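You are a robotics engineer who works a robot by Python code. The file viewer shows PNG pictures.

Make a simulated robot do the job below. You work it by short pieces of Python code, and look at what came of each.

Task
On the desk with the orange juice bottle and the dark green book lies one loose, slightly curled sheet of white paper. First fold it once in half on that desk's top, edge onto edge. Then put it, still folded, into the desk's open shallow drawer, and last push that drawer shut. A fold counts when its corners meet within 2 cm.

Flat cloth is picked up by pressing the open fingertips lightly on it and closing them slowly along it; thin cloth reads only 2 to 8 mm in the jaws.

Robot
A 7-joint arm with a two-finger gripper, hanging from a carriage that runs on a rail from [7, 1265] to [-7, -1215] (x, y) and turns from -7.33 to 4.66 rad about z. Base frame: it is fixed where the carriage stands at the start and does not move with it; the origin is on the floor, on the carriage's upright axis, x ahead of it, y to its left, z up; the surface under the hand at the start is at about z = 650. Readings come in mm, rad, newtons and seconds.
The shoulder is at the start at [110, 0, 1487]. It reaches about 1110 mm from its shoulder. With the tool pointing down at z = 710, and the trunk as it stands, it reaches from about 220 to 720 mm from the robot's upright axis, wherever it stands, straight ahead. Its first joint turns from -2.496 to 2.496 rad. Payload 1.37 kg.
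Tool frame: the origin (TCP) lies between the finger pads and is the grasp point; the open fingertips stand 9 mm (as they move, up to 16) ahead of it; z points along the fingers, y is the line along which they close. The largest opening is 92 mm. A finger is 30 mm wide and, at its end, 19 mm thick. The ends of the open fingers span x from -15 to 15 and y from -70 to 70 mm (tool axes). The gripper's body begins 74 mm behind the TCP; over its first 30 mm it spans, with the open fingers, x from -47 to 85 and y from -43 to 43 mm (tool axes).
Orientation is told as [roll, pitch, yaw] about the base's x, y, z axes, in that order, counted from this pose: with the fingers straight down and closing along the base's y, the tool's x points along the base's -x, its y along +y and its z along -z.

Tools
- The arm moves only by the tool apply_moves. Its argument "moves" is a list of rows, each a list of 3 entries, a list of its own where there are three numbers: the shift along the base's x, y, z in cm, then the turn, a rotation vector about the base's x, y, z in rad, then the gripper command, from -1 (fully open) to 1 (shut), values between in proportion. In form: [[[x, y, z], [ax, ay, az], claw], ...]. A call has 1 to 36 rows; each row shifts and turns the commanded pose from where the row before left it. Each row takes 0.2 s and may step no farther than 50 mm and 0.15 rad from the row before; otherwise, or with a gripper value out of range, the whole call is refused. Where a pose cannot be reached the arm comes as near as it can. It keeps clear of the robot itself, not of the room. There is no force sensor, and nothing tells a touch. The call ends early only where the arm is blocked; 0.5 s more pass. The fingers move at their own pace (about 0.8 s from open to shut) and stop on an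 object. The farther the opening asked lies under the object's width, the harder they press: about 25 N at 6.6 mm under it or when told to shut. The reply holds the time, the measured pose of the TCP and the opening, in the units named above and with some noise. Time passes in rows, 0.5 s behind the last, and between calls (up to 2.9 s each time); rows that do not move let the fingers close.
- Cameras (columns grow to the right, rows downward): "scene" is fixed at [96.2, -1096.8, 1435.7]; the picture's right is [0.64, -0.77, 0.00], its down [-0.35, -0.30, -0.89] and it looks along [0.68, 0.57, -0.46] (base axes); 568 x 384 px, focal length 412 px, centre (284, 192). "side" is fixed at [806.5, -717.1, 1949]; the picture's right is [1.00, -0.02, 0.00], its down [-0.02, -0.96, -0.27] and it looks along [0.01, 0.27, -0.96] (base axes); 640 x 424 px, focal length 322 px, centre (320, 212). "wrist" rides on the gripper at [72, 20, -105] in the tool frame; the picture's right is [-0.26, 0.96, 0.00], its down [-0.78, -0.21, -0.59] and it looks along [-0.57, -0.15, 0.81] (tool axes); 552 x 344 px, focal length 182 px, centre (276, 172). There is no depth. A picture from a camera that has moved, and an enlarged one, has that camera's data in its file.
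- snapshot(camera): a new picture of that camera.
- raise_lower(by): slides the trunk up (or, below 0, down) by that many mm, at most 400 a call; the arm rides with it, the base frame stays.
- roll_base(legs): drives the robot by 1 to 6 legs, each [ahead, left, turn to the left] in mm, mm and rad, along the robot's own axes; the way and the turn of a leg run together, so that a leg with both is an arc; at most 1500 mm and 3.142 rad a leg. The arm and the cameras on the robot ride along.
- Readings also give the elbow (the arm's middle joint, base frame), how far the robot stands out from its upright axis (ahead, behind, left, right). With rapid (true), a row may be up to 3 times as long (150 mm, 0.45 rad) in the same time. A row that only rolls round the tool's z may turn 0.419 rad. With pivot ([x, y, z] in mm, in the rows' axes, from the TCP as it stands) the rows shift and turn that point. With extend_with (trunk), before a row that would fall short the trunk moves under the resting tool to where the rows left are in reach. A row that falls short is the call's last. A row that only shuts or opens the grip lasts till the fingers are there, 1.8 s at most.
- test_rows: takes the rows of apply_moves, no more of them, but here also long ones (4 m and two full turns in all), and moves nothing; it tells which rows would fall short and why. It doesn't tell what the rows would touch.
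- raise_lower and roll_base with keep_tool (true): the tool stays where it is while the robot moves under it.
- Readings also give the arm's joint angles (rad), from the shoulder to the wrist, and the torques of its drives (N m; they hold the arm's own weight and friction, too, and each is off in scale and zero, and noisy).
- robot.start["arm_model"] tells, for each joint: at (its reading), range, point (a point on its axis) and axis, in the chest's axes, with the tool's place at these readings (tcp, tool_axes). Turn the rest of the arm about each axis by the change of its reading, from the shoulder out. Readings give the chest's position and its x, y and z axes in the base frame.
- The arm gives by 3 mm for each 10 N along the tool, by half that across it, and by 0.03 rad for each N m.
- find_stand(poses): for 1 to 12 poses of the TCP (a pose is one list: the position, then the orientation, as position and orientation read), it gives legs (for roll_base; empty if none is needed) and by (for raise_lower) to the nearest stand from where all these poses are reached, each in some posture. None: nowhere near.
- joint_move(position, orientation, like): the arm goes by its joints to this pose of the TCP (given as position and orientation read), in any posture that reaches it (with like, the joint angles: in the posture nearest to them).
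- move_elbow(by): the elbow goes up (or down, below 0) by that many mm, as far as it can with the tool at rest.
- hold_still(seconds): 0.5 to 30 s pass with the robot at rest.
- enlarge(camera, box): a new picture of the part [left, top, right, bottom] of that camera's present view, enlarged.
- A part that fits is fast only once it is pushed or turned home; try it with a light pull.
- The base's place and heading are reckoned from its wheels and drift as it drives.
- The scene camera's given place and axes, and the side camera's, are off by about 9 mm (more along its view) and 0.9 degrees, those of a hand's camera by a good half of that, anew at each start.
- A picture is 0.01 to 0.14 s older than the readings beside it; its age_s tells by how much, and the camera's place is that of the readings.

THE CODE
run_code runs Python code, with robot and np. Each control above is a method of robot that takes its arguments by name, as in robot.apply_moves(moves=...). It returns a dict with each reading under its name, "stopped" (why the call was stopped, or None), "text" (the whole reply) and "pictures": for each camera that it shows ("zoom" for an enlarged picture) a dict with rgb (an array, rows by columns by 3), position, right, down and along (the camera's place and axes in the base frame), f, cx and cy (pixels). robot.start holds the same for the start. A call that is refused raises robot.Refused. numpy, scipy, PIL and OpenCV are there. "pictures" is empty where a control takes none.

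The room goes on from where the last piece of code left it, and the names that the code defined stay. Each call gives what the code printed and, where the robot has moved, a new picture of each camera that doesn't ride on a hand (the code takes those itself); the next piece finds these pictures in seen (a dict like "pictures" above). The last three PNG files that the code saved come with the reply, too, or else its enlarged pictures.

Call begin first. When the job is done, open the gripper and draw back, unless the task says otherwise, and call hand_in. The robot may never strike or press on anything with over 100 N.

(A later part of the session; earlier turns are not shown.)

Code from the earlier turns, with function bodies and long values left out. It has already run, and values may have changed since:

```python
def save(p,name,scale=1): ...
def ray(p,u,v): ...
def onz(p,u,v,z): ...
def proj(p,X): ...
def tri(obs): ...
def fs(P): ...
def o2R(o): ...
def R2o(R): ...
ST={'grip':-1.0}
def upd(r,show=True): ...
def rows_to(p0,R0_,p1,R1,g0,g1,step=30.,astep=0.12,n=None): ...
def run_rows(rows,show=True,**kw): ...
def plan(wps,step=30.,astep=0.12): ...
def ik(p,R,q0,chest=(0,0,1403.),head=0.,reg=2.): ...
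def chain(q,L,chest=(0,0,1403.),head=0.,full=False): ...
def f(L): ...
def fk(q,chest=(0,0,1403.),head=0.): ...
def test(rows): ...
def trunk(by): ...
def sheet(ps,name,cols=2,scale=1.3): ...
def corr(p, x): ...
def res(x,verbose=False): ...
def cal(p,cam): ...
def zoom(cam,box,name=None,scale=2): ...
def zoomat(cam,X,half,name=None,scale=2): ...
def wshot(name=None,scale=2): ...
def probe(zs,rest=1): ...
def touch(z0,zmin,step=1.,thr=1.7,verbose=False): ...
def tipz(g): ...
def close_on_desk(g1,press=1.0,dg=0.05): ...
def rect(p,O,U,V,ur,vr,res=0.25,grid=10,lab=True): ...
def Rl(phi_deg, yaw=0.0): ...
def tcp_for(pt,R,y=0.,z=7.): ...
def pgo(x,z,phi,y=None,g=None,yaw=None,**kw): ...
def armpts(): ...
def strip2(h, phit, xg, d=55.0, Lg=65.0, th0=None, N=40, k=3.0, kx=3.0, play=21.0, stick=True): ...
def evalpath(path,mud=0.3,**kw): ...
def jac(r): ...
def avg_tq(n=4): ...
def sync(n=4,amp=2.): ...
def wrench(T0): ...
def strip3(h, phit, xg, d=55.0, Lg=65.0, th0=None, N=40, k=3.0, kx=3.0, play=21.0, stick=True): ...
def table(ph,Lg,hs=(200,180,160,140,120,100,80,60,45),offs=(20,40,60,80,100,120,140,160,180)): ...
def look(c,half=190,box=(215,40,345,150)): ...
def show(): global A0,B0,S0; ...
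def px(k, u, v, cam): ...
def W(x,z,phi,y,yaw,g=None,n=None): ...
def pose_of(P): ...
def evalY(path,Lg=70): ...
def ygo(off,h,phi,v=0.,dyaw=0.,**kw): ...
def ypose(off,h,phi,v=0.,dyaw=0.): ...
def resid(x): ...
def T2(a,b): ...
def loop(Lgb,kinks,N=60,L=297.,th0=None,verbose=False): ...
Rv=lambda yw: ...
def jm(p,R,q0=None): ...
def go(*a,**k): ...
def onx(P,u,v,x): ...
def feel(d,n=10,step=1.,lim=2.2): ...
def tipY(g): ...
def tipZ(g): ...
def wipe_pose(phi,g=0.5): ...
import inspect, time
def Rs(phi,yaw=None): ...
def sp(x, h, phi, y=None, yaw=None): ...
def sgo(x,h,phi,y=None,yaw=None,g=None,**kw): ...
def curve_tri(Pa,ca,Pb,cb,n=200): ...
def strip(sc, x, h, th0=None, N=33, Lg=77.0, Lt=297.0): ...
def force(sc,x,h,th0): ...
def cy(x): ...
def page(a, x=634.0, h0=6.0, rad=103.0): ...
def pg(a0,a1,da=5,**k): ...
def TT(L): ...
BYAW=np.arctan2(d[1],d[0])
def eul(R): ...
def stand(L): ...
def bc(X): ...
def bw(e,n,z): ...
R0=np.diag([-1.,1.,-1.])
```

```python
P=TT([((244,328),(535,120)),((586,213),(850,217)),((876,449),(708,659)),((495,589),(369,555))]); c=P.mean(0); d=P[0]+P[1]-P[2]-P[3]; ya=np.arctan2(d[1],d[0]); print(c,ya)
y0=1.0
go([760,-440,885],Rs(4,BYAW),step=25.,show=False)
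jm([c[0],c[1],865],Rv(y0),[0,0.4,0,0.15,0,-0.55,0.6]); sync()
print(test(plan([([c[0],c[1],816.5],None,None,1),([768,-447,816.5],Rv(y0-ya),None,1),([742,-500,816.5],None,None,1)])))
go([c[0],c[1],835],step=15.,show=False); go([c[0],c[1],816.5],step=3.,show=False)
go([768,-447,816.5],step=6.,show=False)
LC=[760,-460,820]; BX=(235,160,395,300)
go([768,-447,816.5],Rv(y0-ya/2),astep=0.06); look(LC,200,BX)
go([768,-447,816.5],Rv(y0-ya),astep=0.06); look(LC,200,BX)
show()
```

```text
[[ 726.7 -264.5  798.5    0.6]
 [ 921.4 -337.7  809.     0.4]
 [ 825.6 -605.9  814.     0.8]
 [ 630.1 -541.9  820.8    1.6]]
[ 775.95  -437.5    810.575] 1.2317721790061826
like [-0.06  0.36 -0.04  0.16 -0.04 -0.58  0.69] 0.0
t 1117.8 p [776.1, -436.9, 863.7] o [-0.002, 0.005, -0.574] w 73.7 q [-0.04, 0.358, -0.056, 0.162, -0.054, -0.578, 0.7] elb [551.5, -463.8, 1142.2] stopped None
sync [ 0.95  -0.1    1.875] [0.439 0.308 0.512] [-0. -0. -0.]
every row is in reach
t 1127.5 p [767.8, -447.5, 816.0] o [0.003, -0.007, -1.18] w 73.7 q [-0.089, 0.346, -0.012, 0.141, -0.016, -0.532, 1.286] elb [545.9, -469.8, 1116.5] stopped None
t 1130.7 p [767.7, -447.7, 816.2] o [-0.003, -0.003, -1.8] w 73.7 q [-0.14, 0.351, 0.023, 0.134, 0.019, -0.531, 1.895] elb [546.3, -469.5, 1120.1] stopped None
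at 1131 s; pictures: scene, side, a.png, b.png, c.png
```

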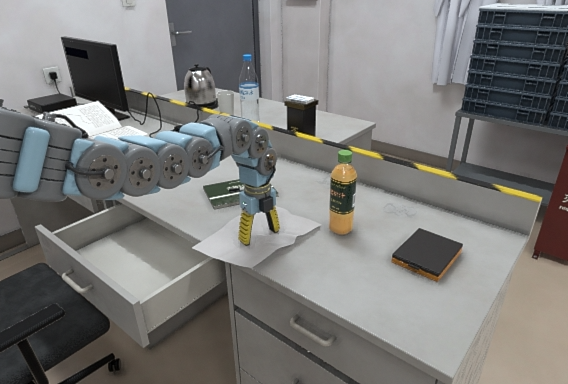

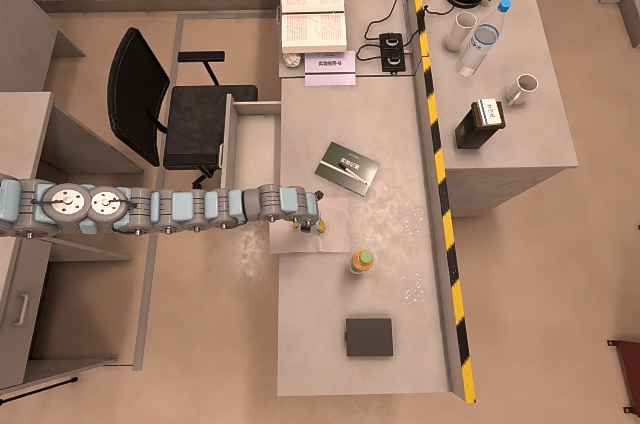

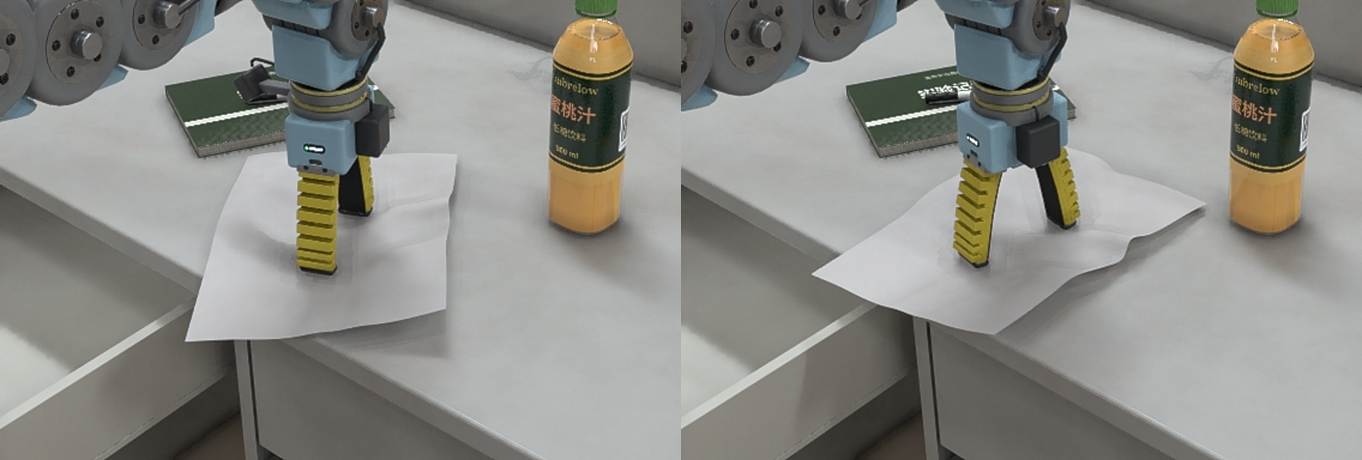

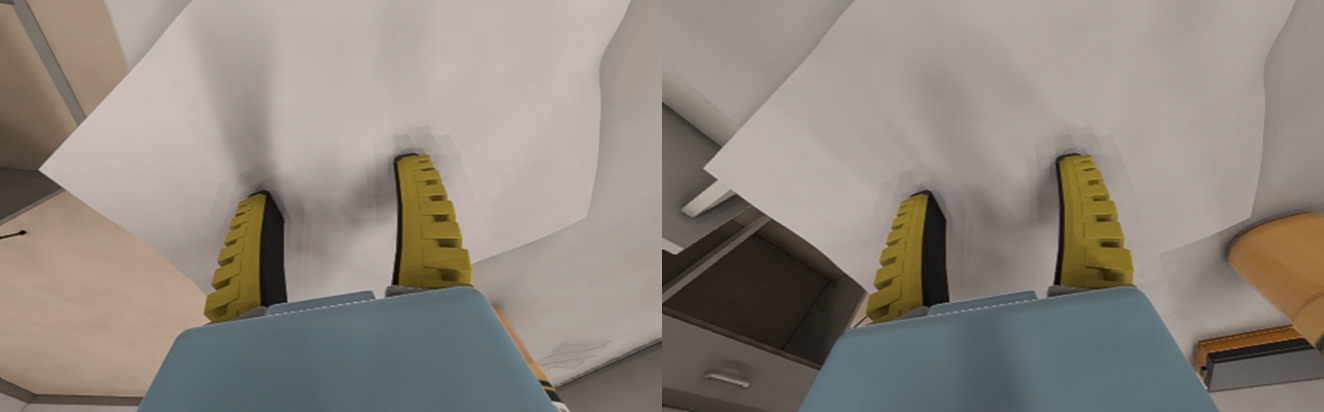

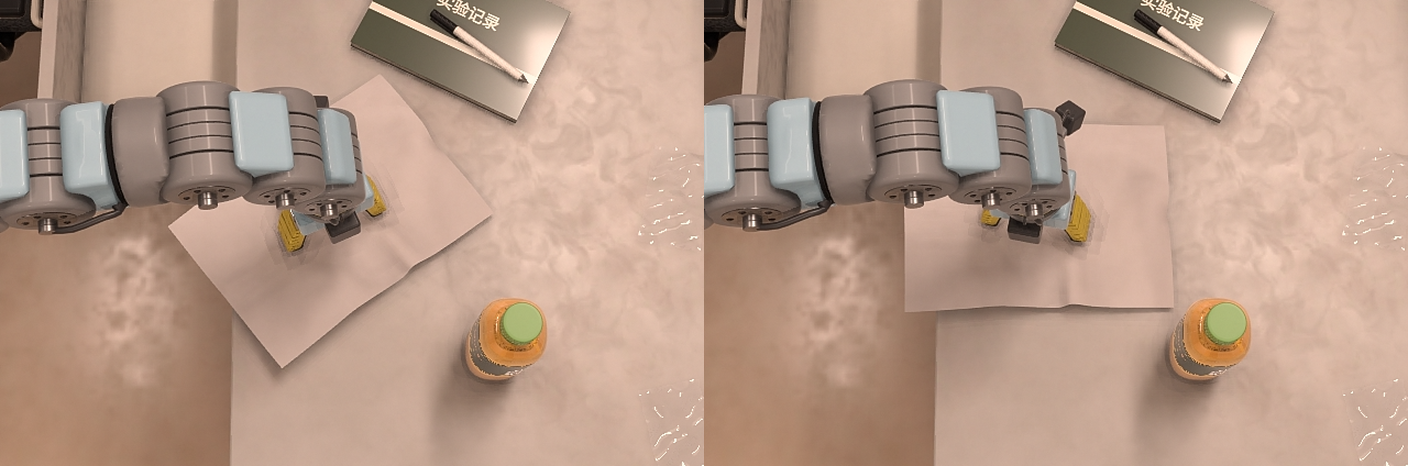

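```python
go([738,-455,816.5],step=6.,show=False); go([735,-515,816.5],step=8.,show=False)
go([735,-515,845],step=6.,show=False); go([715,-560,890],Rl(10,0),step=20.,show=False)
trunk(1450-ST['r']['chest position'][2])
R45=Rl(45,0); AX=R45[:,2]
jm(np.array([657,-680,799])-AX*70,R45,[0,0.0,0,0.4,0,-0.3,1.57]); go(g=0.4,n=2,show=False); sync()
z1=zoomat('scene',[730,-560,810],190,'a.png'); z2=zoom('side',(225,200,385,320),'b.png'); w=wshot('c.png')
```

```text
t 1139.3 p [715.4, -560.1, 890.2] o [0.177, -0.002, -1.566] w 73.7 q [-0.031, 0.194, 0.106, 0.36, 0.195, -0.614, 1.559] elb [445.2, -557.5, 1101.8] stopped None
[-3.2, -514.2, 1451.2] [-368.0, 213.0]
like [ 0.34 -0.02  0.19  0.47  0.57 -0.35  1.31] 0.03
t 1142.3 p [608.6, -680.7, 848.2] o [0.783, 0.0, -1.572] w 73.7 q [0.351, -0.016, 0.176, 0.471, 0.559, -0.353, 1.297] elb [207.9, -631.6, 1001.8] stopped None
sync [-0.65   0.925  0.25 ] [0.502 0.192 0.594] [0. 0. 0.]
at 1146 s; pictures: scene, side, a.png, b.png, c.png
```

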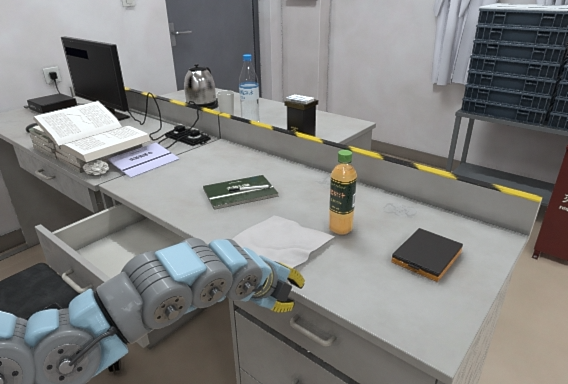

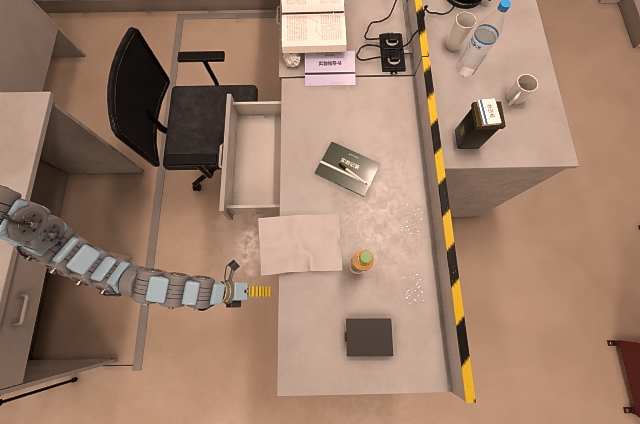

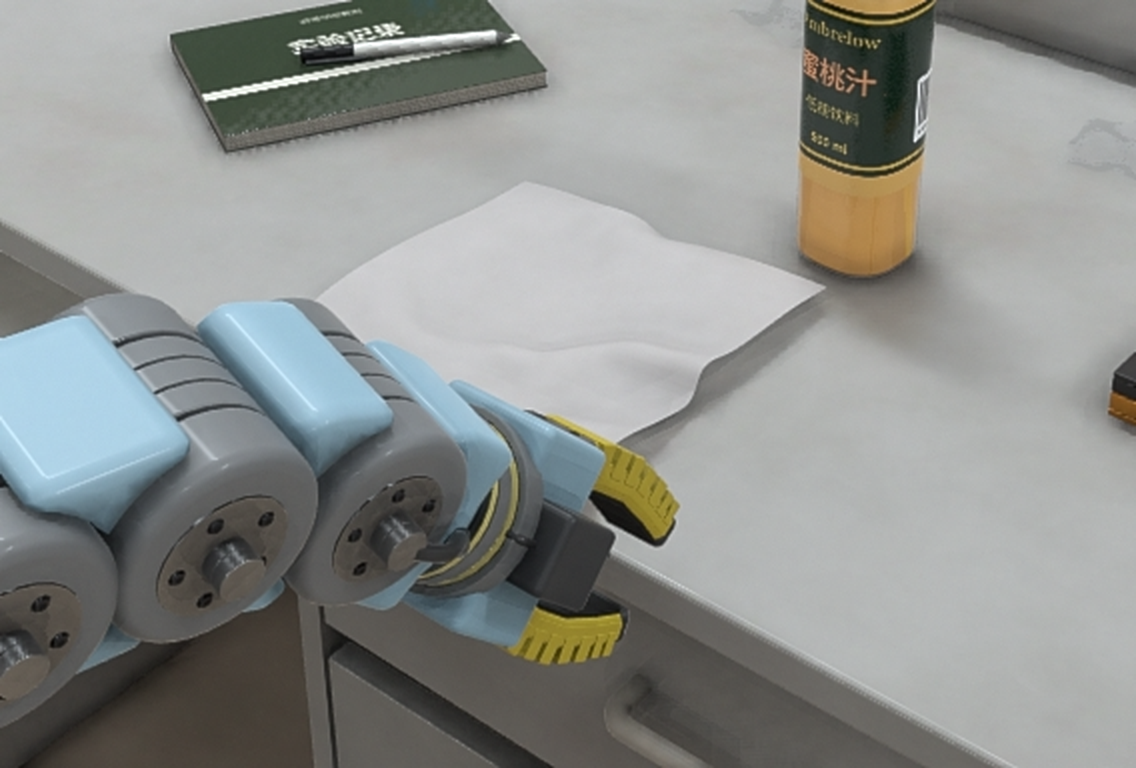

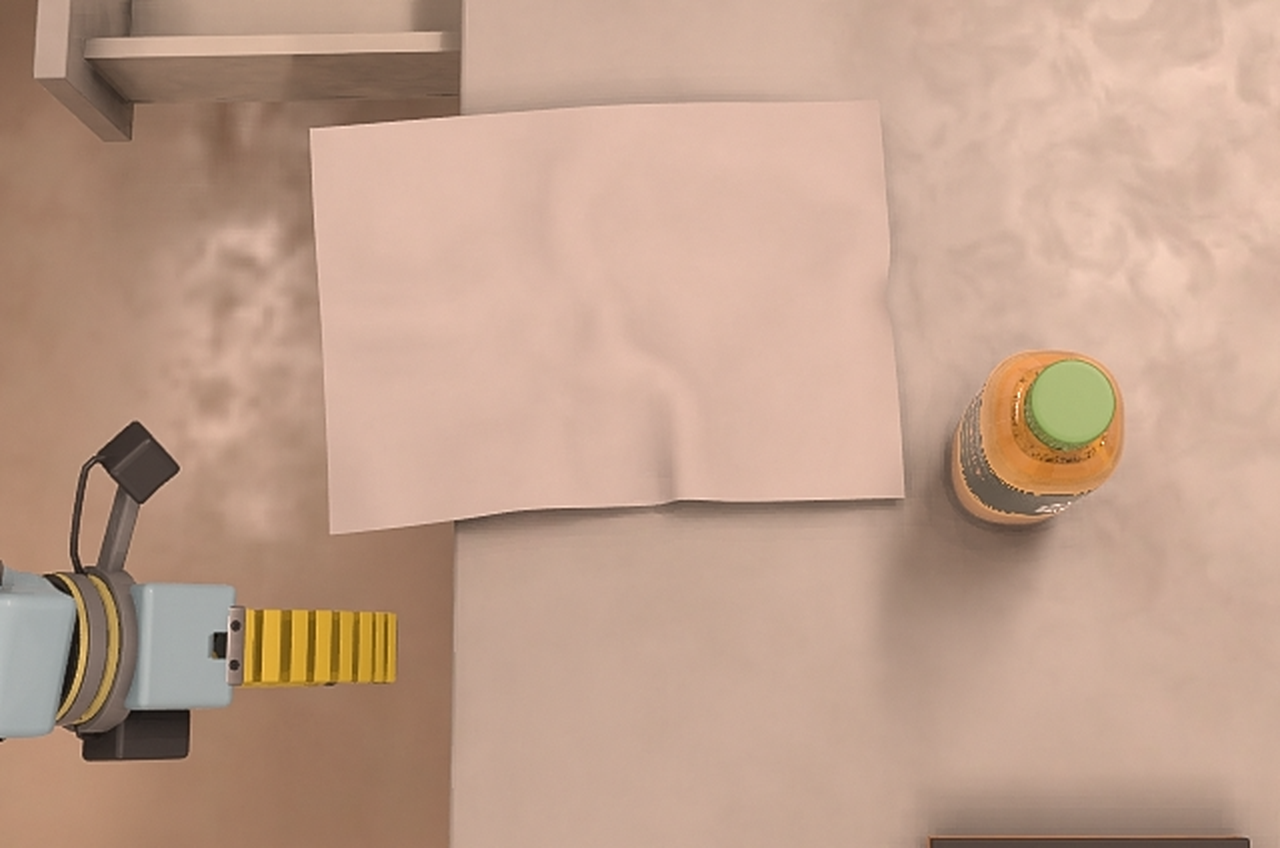

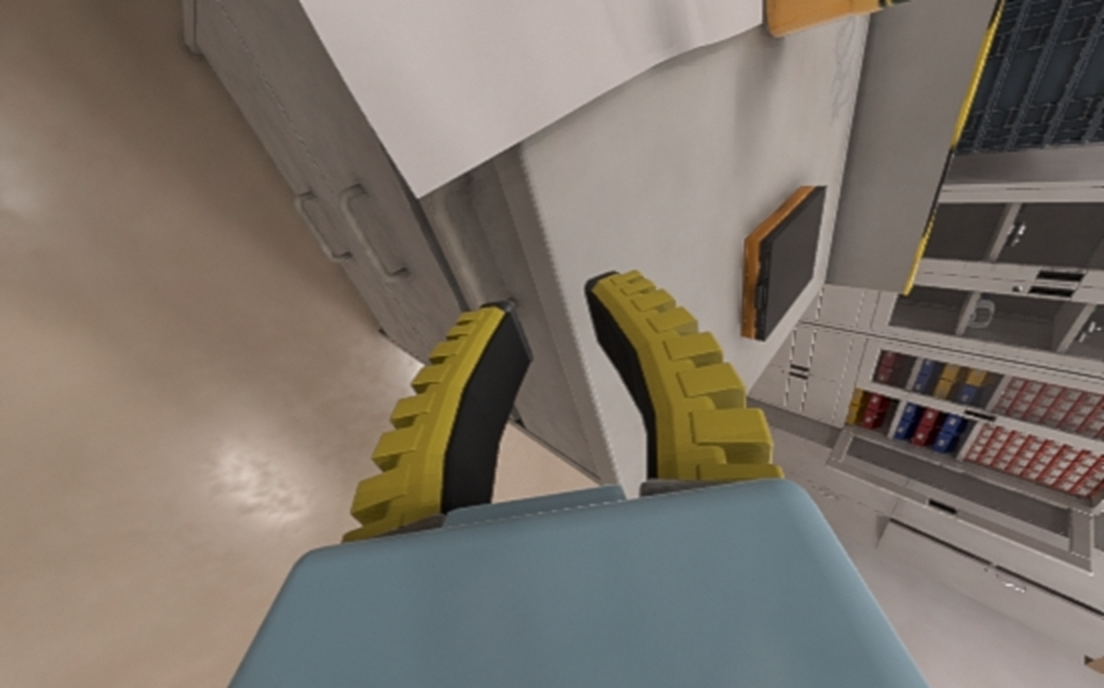

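```python
def seat(g,cx=657.,cz=800.):
    yy,zz=tipY(g),tipZ(g); return np.array([cx+(yy-zz)*0.7071, cz-(yy-zz)*0.7071])
for g in (0.4,0.75):
    s=seat(g); print(g,s)
    go([s[0]-6,-680,s[1]+6],R45,g,step=12.,show=False); go(n=1,show=False)
    p=feel([0,0,-1],10); print('top',p)
    go([s[0]-6,-680,p[2]+3],step=5.,show=False)
    p=feel([1,0,0],11); print('front',p)
    go([s[0]-10,-680,s[1]+10],step=5.,show=False)
w=wshot('c.png')
```

```text
0.4 [658.768 798.232]
[(np.float64(-803.2), np.float64(-803.9)), (np.float64(-802.2), np.float64(-802.0)), (np.float64(-801.2), np.float64(-802.2)), (np.float64(-800.2), np.float64(-800.2)), (np.float64(-799.2), np.float64(-800.4)), (np.float64(-798.2), np.float64(-798.0)), (np.float64(-797.2), np.float64(-798.0)), (np.float64(-796.2), np.float64(-797.8)), (np.float64(-795.2), np.float64(-797.4)), (np.float64(-794.2), np.float64(-797.4))]
top [ 653.2 -680.5  797.4]
[(np.float64(653.8), np.float64(654.3)), (np.float64(654.8), np.float64(654.6)), (np.float64(655.8), np.float64(656.6)), (np.float64(656.8), np.float64(657.4)), (np.float64(657.8), np.float64(658.5)), (np.float64(658.8), np.float64(658.6)), (np.float64(659.8), np.float64(658.7)), (np.float64(660.8), np.float64(658.9)), (np.float64(661.8), np.float64(659.0))]
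front [ 659.  -679.7  798.6]
0.75 [654.702 802.298]
[(np.float64(-807.3), np.float64(-807.0)), (np.float64(-806.3), np.float64(-805.7)), (np.float64(-805.3), np.float64(-804.7)), (np.float64(-804.3), np.float64(-803.3)), (np.float64(-803.3), np.float64(-802.9)), (np.float64(-802.3), np.float64(-803.2)), (np.float64(-801.3), np.float64(-802.6)), (np.float64(-800.3), np.float64(-802.5))]
top [ 648.3 -679.2  802.5]
[(np.float64(649.7), np.float64(649.6)), (np.float64(650.7), np.float64(650.4)), (np.float64(651.7), np.float64(651.3)), (np.float64(652.7), np.float64(653.9)), (np.float64(653.7), np.float64(653.6)), (np.float64(654.7), np.float64(654.3)), (np.float64(655.7), np.float64(654.4)), (np.float64(656.7), np.float64(655.5)), (np.float64(657.7), np.float64(655.7)), (np.float64(658.7), np.float64(654.0))]
front [ 654.  -679.6  804.2]
at 1169 s; pictures: scene, side, c.png
```

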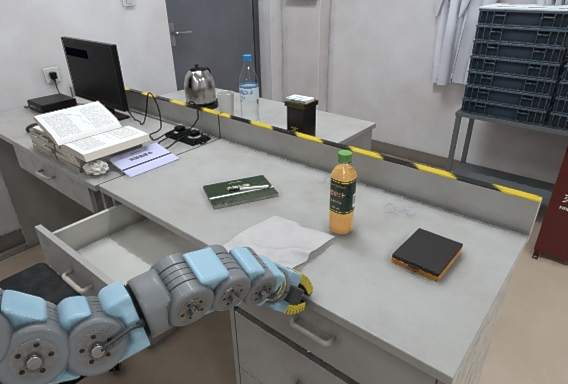

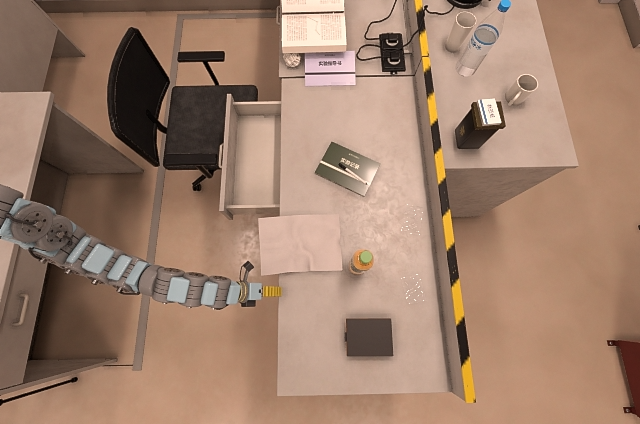

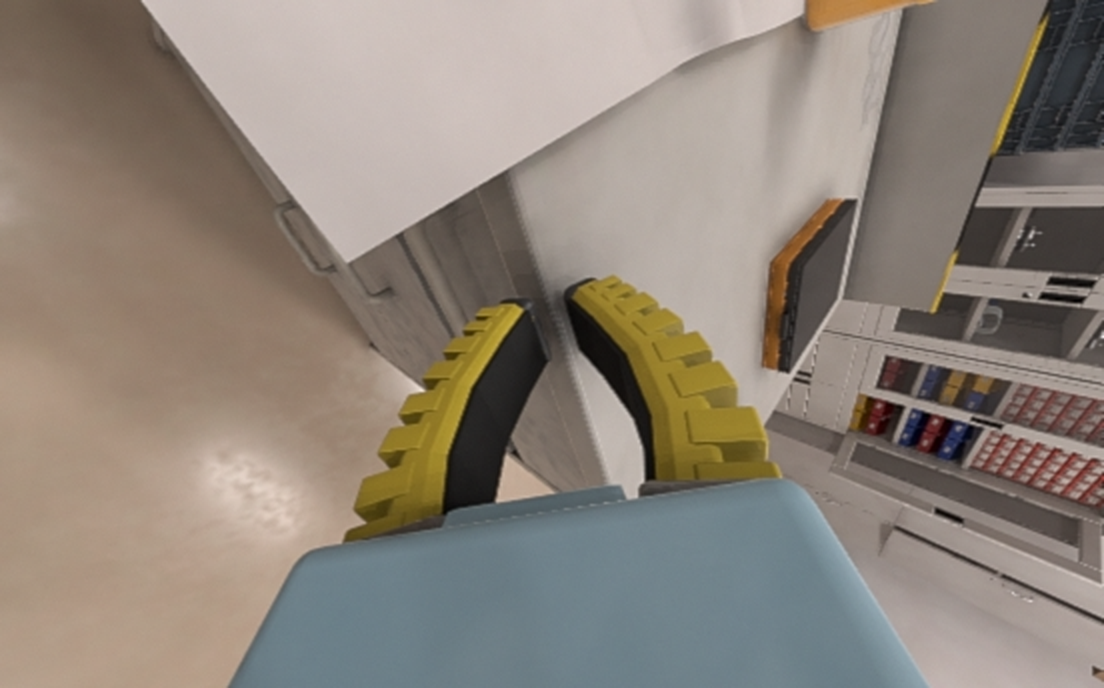

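```python
go(ST['cp']-AX*40,step=15.,show=False)
go([690,-700,1020],Rl(20,0),0.15,step=30.)
z1=zoomat('scene',[735,-520,810],150,'a.png'); z2=zoom('side',(240,203,360,283),'b.png'); w=wshot('c.png')
```

```text
t 1172.3 p [689.4, -701.6, 1020.7] o [0.351, 0.003, -1.57] w 39.6 q [0.258, 0.192, 0.206, 0.463, 0.562, -0.682, 1.497] elb [402.6, -682.7, 1151.6] stopped None
at 1172 s; pictures: scene, side, a.png, b.png, c.png
```

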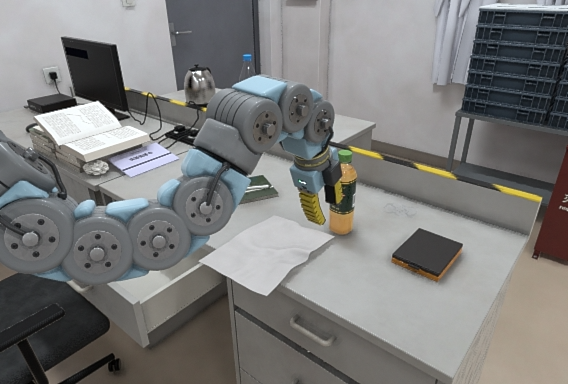

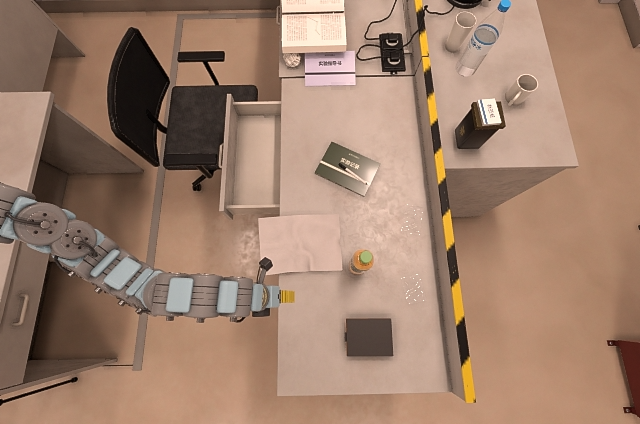

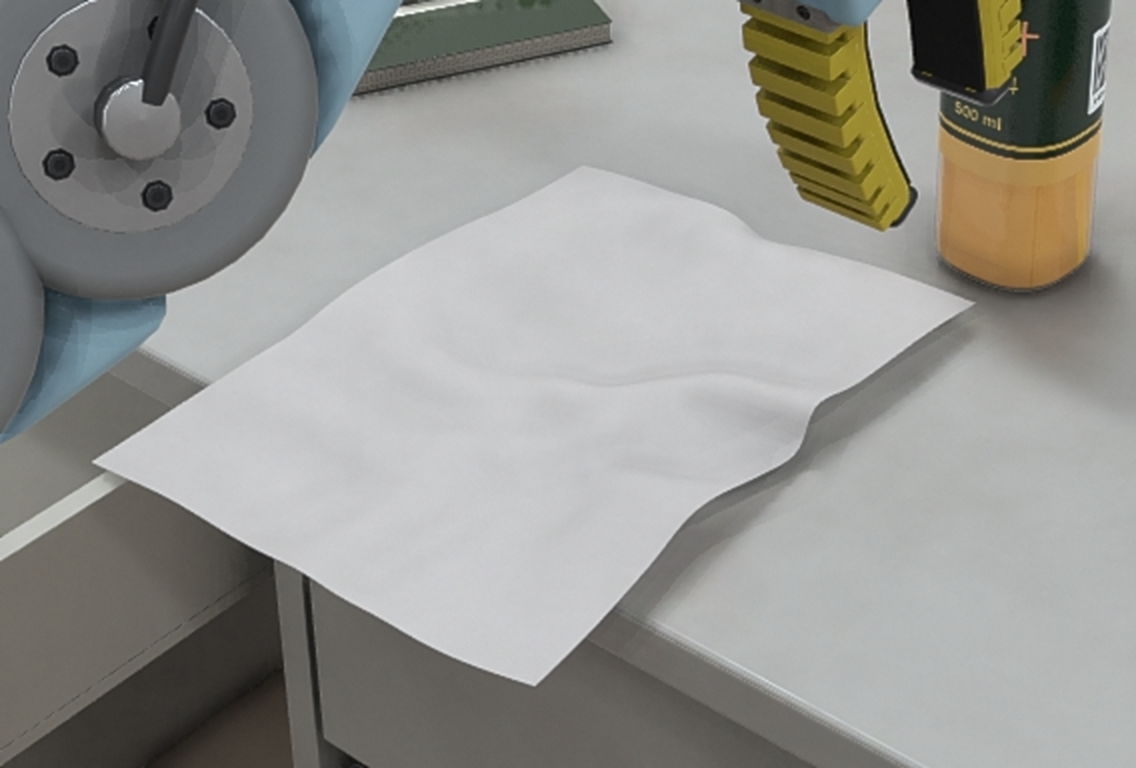

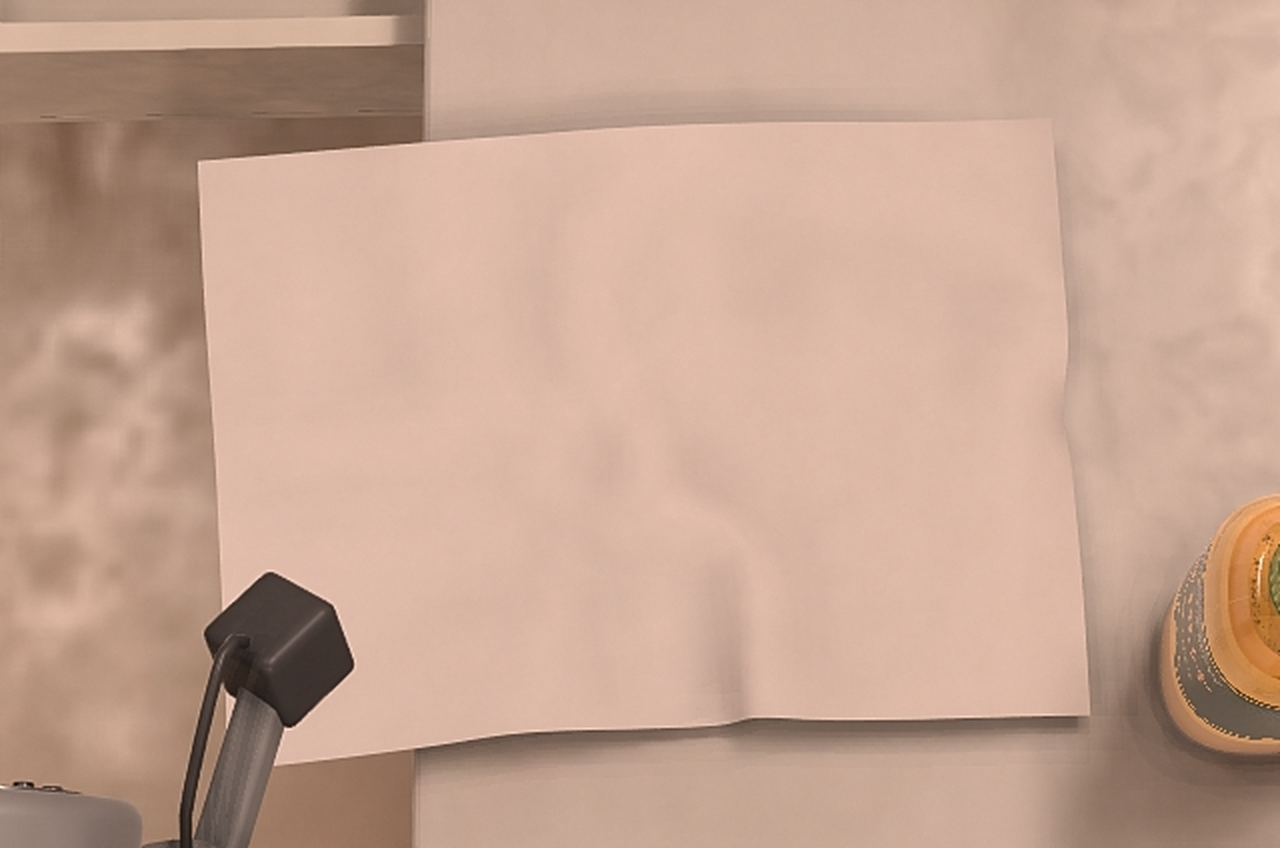

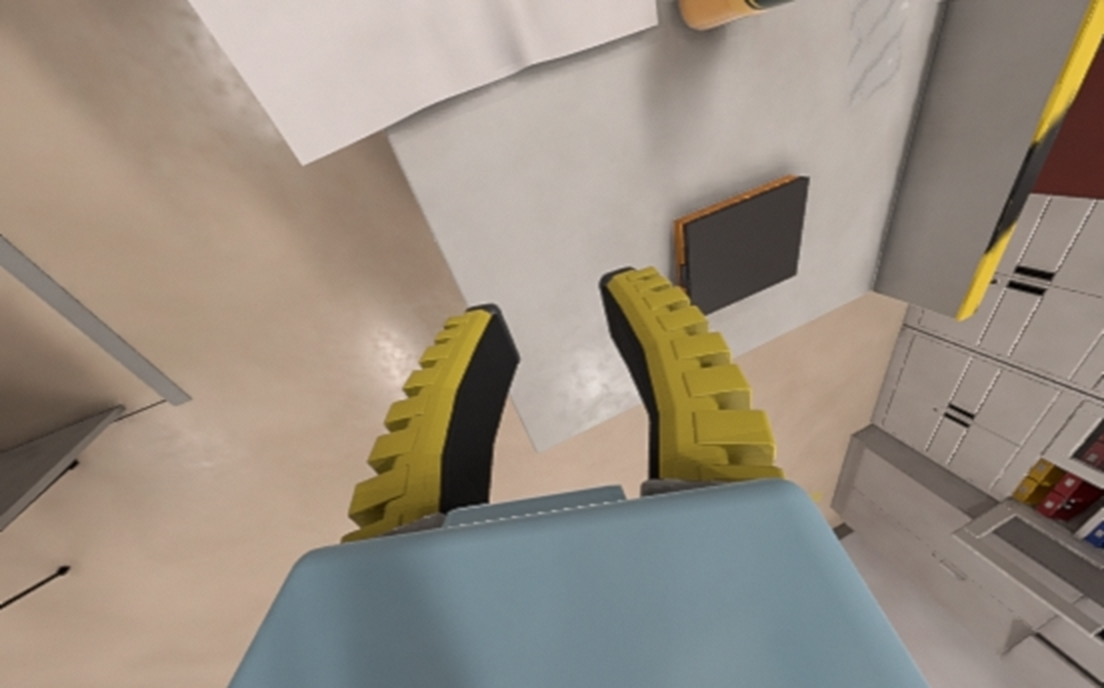

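```python
EL=curve_tri(z1,[(93,462),(215,381),(290,335),(345,290),(410,250),(490,214),(583,166)],z2,[(198,161),(310,151),(425,142),(520,134),(620,127),(720,123),(820,122),(940,121),(1052,119)]); print(EL.round(1))
ER=curve_tri(z1,[(536,686),(620,603),(690,517),(725,491),(790,460),(803,443),(818,403),(850,388),(910,345),(975,302)],z2,[(231,771),(320,760),(415,749),(520,733),(620,730),(715,725),(752,717),(850,719),(970,718),(1090,716)]); print(ER.round(1))
MM=[]
for E in (EL,ER):
    s=np.r_[0,np.cumsum(np.linalg.norm(np.diff(E[:,:3],axis=0),axis=1))]; m=[np.interp(s[-1]/2,s,E[:,i]).round(1) for i in range(3)]; print(s.round(1),m); MM.append(m)
MM=np.array(MM); YS=np.arctan2(MM[1,0]-MM[0,0],MM[0,1]-MM[1,1]); print(MM.mean(0), YS)
```

```text
[[ 583.1 -416.8  814.3    0.8]
 [ 621.  -413.2  811.9    0.2]
 [ 660.6 -410.8  810.7    0.2]
 [ 693.1 -407.8  807.5    0.2]
 [ 728.2 -407.6  812.5    0. ]
 [ 762.7 -406.8  811.6    0.2]
 [ 797.4 -406.   806.6    0.2]
 [ 839.3 -405.6  802.1    0.4]
 [ 878.7 -404.8  798.1    0.2]]
[[ 598.5 -623.5  810.4    0.2]
 [ 627.6 -620.4  809.8    0.2]
 [ 659.2 -617.9  812.5    0.2]
 [ 694.2 -614.   817.2    0.2]
 [ 726.9 -613.7  813.     0.4]
 [ 757.8 -611.9  804.2    0. ]
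 [ 770.2 -609.9  807.8    0. ]
 [ 802.7 -612.1  814.9    0. ]
 [ 842.3 -612.7  813.     0.2]
 [ 882.2 -612.7  809.3    0.2]]
[  0.   38.1  77.8 110.6 146.1 180.6 215.7 257.8 297.4] [np.float64(730.8), np.float64(-407.5), np.float64(812.4)]
[  0.   29.3  61.1  96.6 129.6 161.8 174.8 208.2 247.8 287.9] [np.float64(740.7), np.float64(-612.9), np.float64(809.1)]
[ 735.75 -510.2   810.75] 0.04816136518833496
at 1172 s; pictures: none, as the robot has not moved
```

```python
def cornerx(y): return 657.0+0.005*(y+680)
def outer(g): return float(np.interp(g,[-1,-.5,0,.5,1],[68,51,37,23.5,10])),float(np.interp(g,[-1,-.5,0,.5,1],[5,13,16,15,12.3]))
DY=-0.005
def farpose(phi,g,fx,y,fz):
    R=Rl(phi,DY); a=R@np.array([0,tipY(g),tipZ(g)]); b=R@np.array([0,*outer(g)])
    return np.array([fx-a[0],y,fz-min(a[2],b[2])]),R
SY=-425.; SX=731.3
go([SX,SY,900],Rv(0.03),0.15,step=25.,show=False)
jm([SX,SY,860],Rv(0.03),[0,0.3,0,0.2,0,-0.6,1.57]); sync()
print(test(plan([([SX,SY,816],None,None,1),([656,SY,816],Rv(DY),None,1),(*farpose(22,0.235,678,SY,800),None,1),(*farpose(45,0.4,678,SY,800),None,1)])))
go([SX,SY,835],step=12.,show=False); go([SX,SY,820],step=4.,show=False)
t0=np.array(ST['r']['joint torques'])
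go([SX,SY,816.0],step=2.); print((np.array(ST['r']['joint torques'])-t0).round(2))
LC=[690,-510,790]; BX=(215,195,365,295)
look(LC,180,BX)
go([695,SY,816.0],Rv(DY),step=6.); look(LC,180,BX)
show()
```

```text
like [-0.08  0.29 -0.04  0.2  -0.06 -0.55  1.68] 0.0
t 1177.6 p [729.6, -425.9, 859.2] o [-0.003, 0.002, -1.539] w 39.6 q [-0.391, 0.293, 0.171, 0.183, 0.216, -0.548, 1.676] elb [509.6, -458.8, 1152.2] stopped None
sync [1.375 0.625 0.025] [0.782 0.497 0.973] [0. 0. 0.]
every row is in reach
t 1182.9 p [731.9, -424.4, 818.7] o [-0.003, 0.002, -1.539] w 39.6 q [-0.408, 0.318, 0.169, 0.117, 0.195, -0.485, 1.641] elb [516.4, -446.7, 1144.8] stopped None
[ 0.   -0.88 -0.02 -0.43  0.03 -0.09  0.01]
t 1185.7 p [693.2, -425.4, 817.1] o [0.0, -0.003, -1.573] w 39.6 q [-0.398, 0.237, 0.175, 0.236, 0.26, -0.559, 1.763] elb [471.7, -467.1, 1107.8] stopped None
at 1186 s; pictures: scene, side, a.png, b.png, c.png
```

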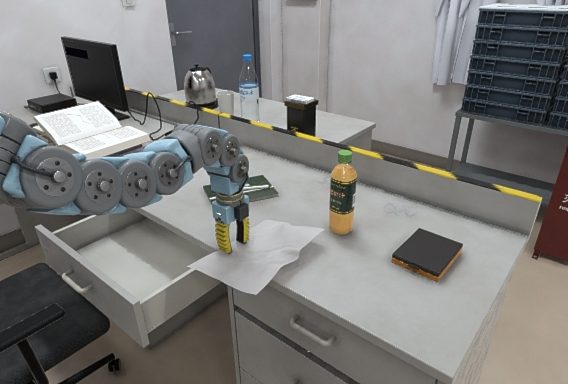

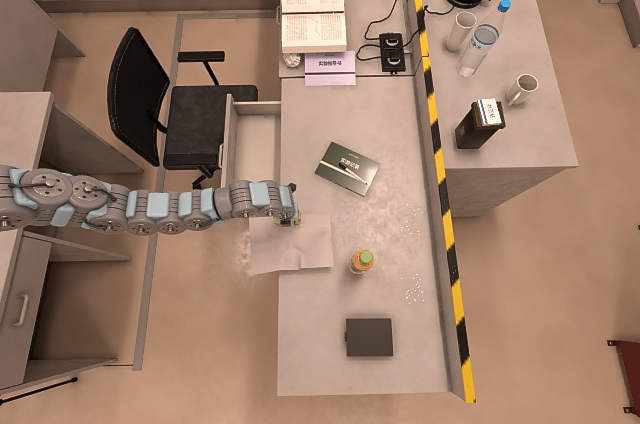

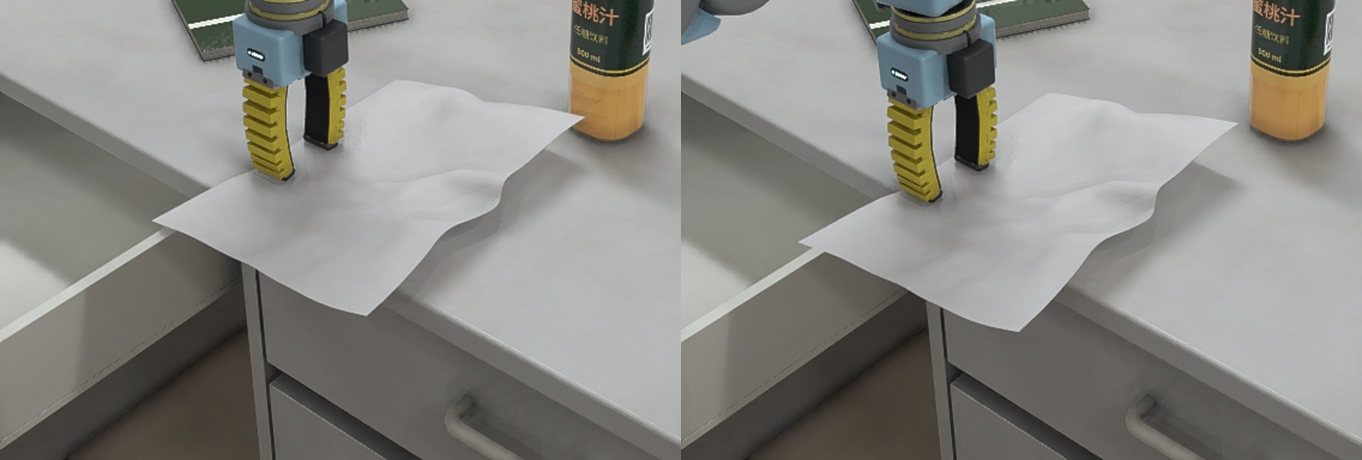

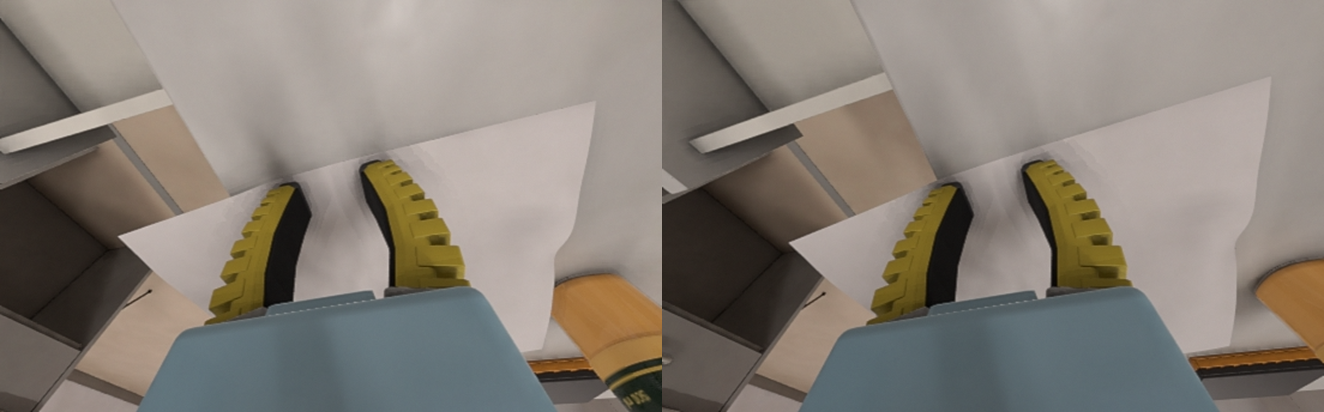

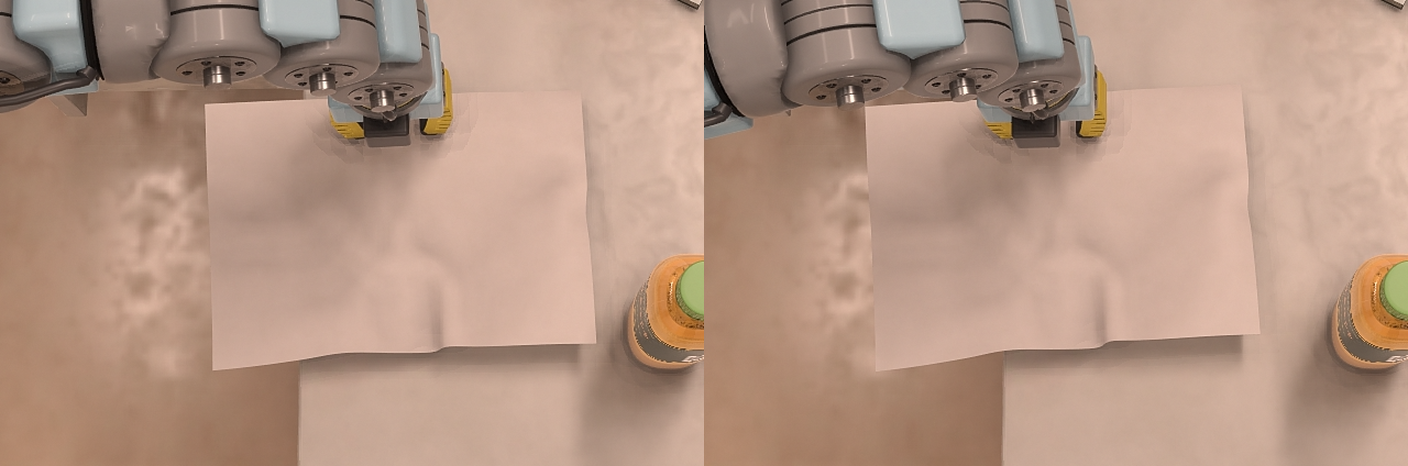

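```python
go([695,SY,814.8],n=1,show=False,check=False); print(ST['p'],(np.array(ST['r']['joint torques'])-t0).round(2))
z1=zoomat('scene',[695,-510,810],150,'a.png'); z2=zoom('side',(230,200,350,280),'b.png'); w=wshot('c.png')
print(tri([px(1,1271,77,'wrist'),px(1,1242,87,'side')]), tri([px(1,789,241,'wrist'),px(1,798,245,'scene')]))
```

```text
[ 693.4 -425.4  817. ] [ 0.36 -6.75 -0.18 -2.5  -0.14  0.35 -0.09]
(array([ 845.7, -400.8,  796.5]), array([0.5, 0.5])) (array([ 549.9, -415.3,  815.9]), array([0.1, 0.1]))
at 1186 s; pictures: scene, side, a.png, b.png, c.png
```

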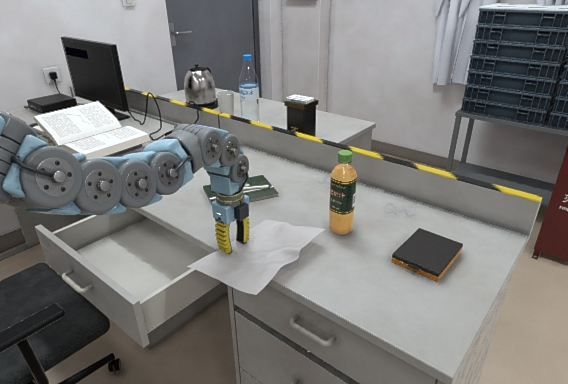

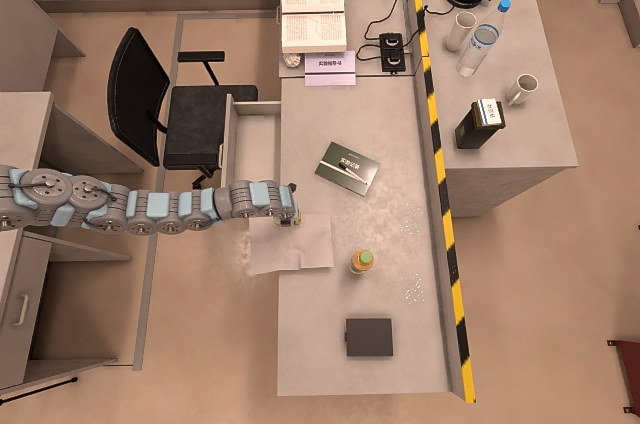

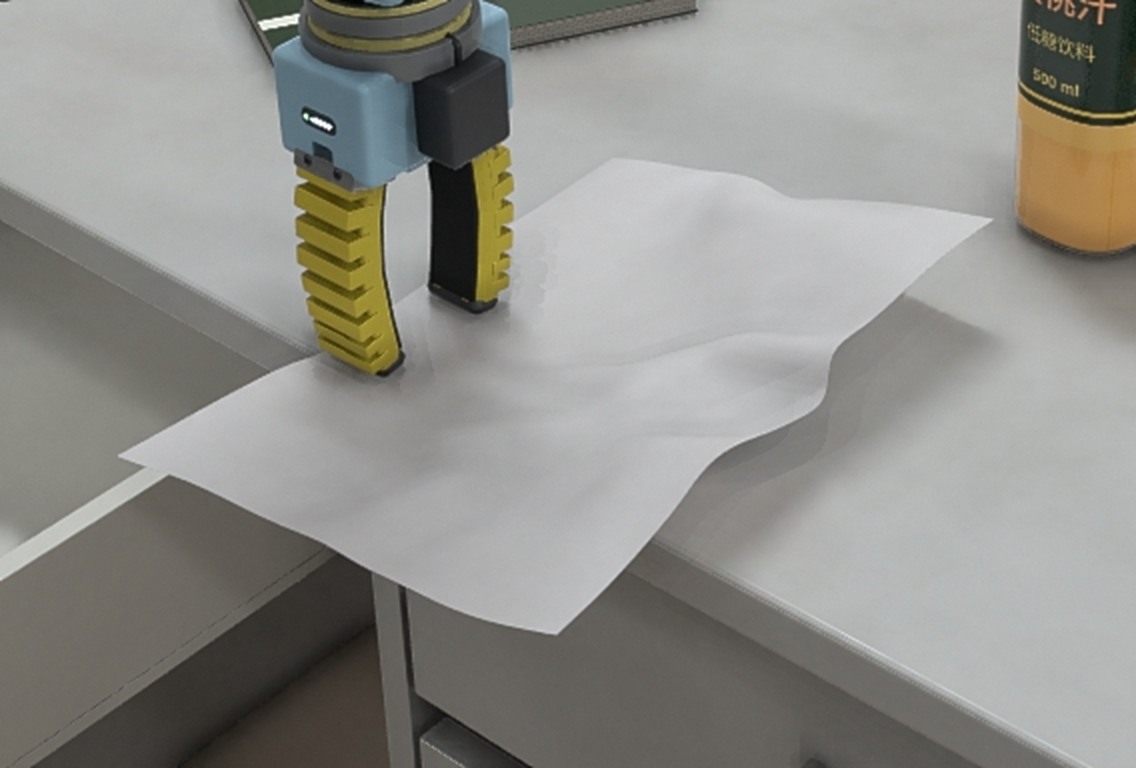

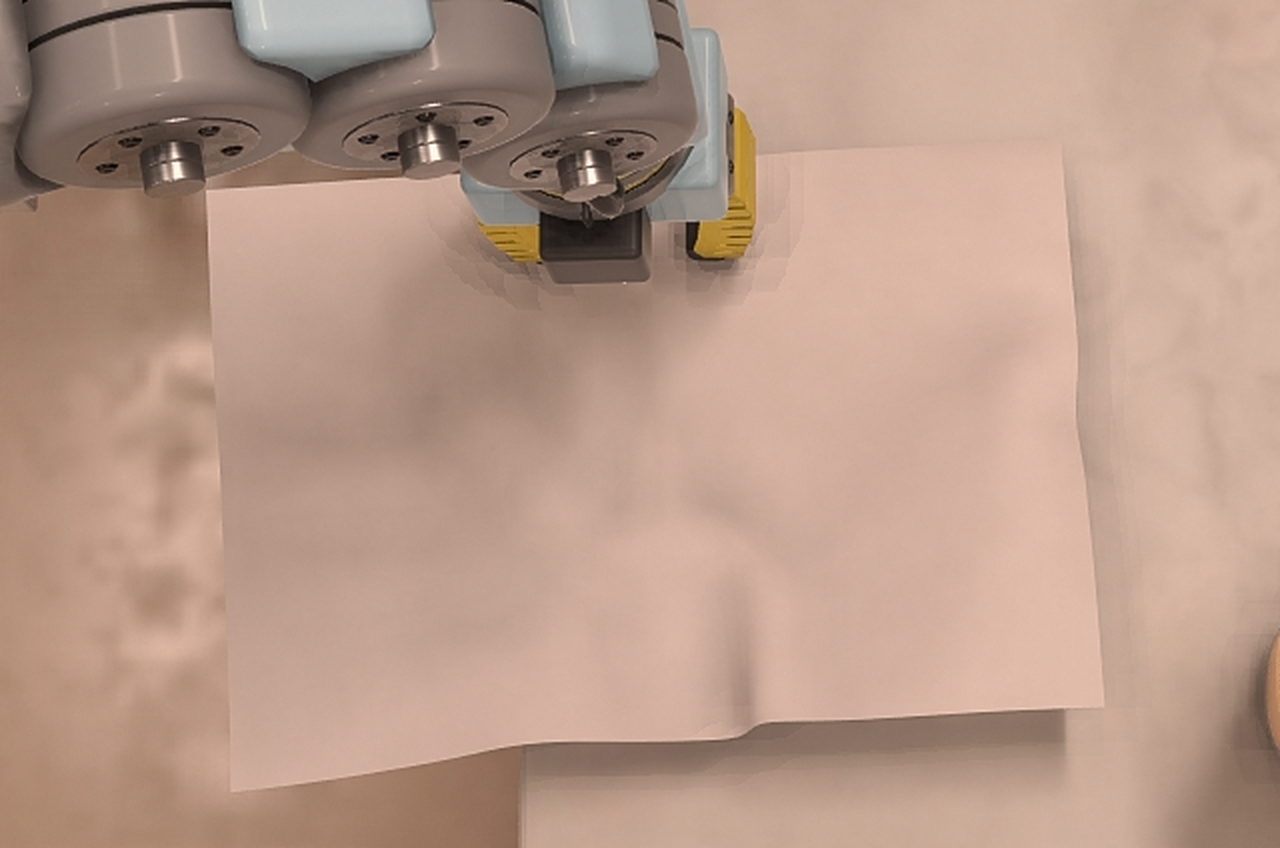

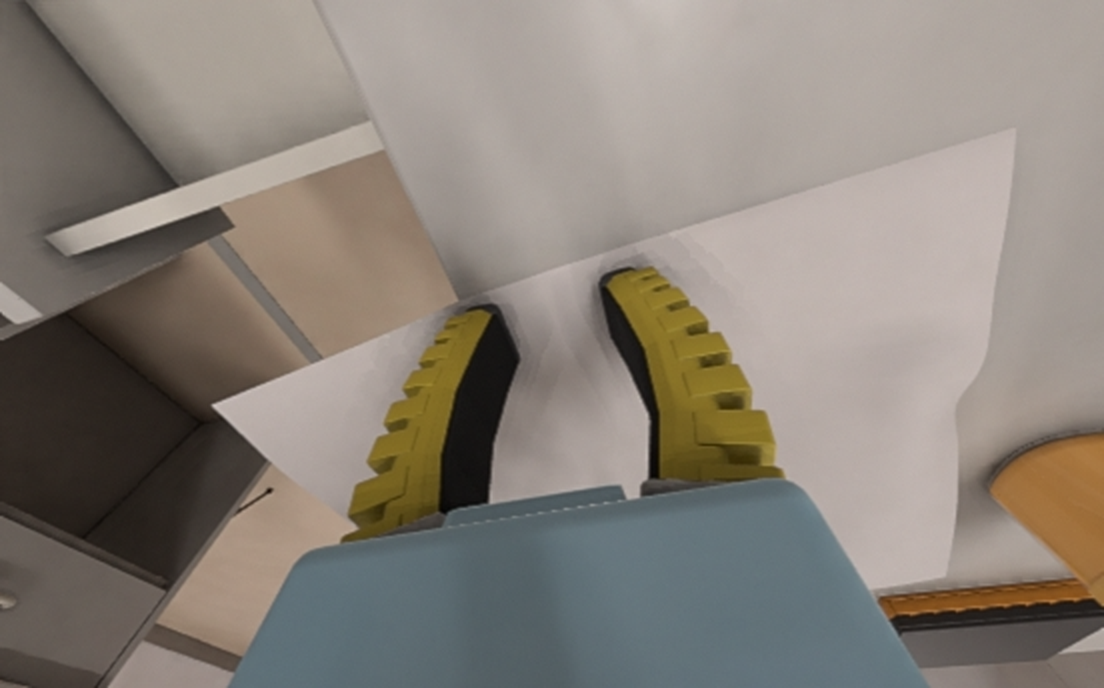

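```python
print(onz(w,1016/2,127/2,800.5), ST['p'])
go([695,SY,815.2],Rv(DY-0.055),n=3,show=False)
go([695,SY,822],n=2,show=False)
go([698.5,SY,822],Rv(DY),n=2,show=False)
go([698.5,SY,815.0],step=2.5); print((np.array(ST['r']['joint torques'])-t0).round(2))
z1=zoomat('scene',[695,-510,810],150,'a.png'); z2=zoom('side',(230,200,350,280),'b.png'); w=wshot('c.png')
```

```text
[ 842.017 -398.46   800.5  ] [ 693.4 -425.4  817. ]
t 1190.3 p [697.5, -426.2, 816.4] o [-0.002, -0.001, -1.579] w 40.0 q [-0.398, 0.244, 0.173, 0.225, 0.253, -0.553, 1.759] elb [476.4, -464.8, 1104.5] stopped None
[ 0.35 -4.25 -0.13 -1.7  -0.06  0.05  0.02]
at 1191 s; pictures: scene, side, a.png, b.png, c.png
```

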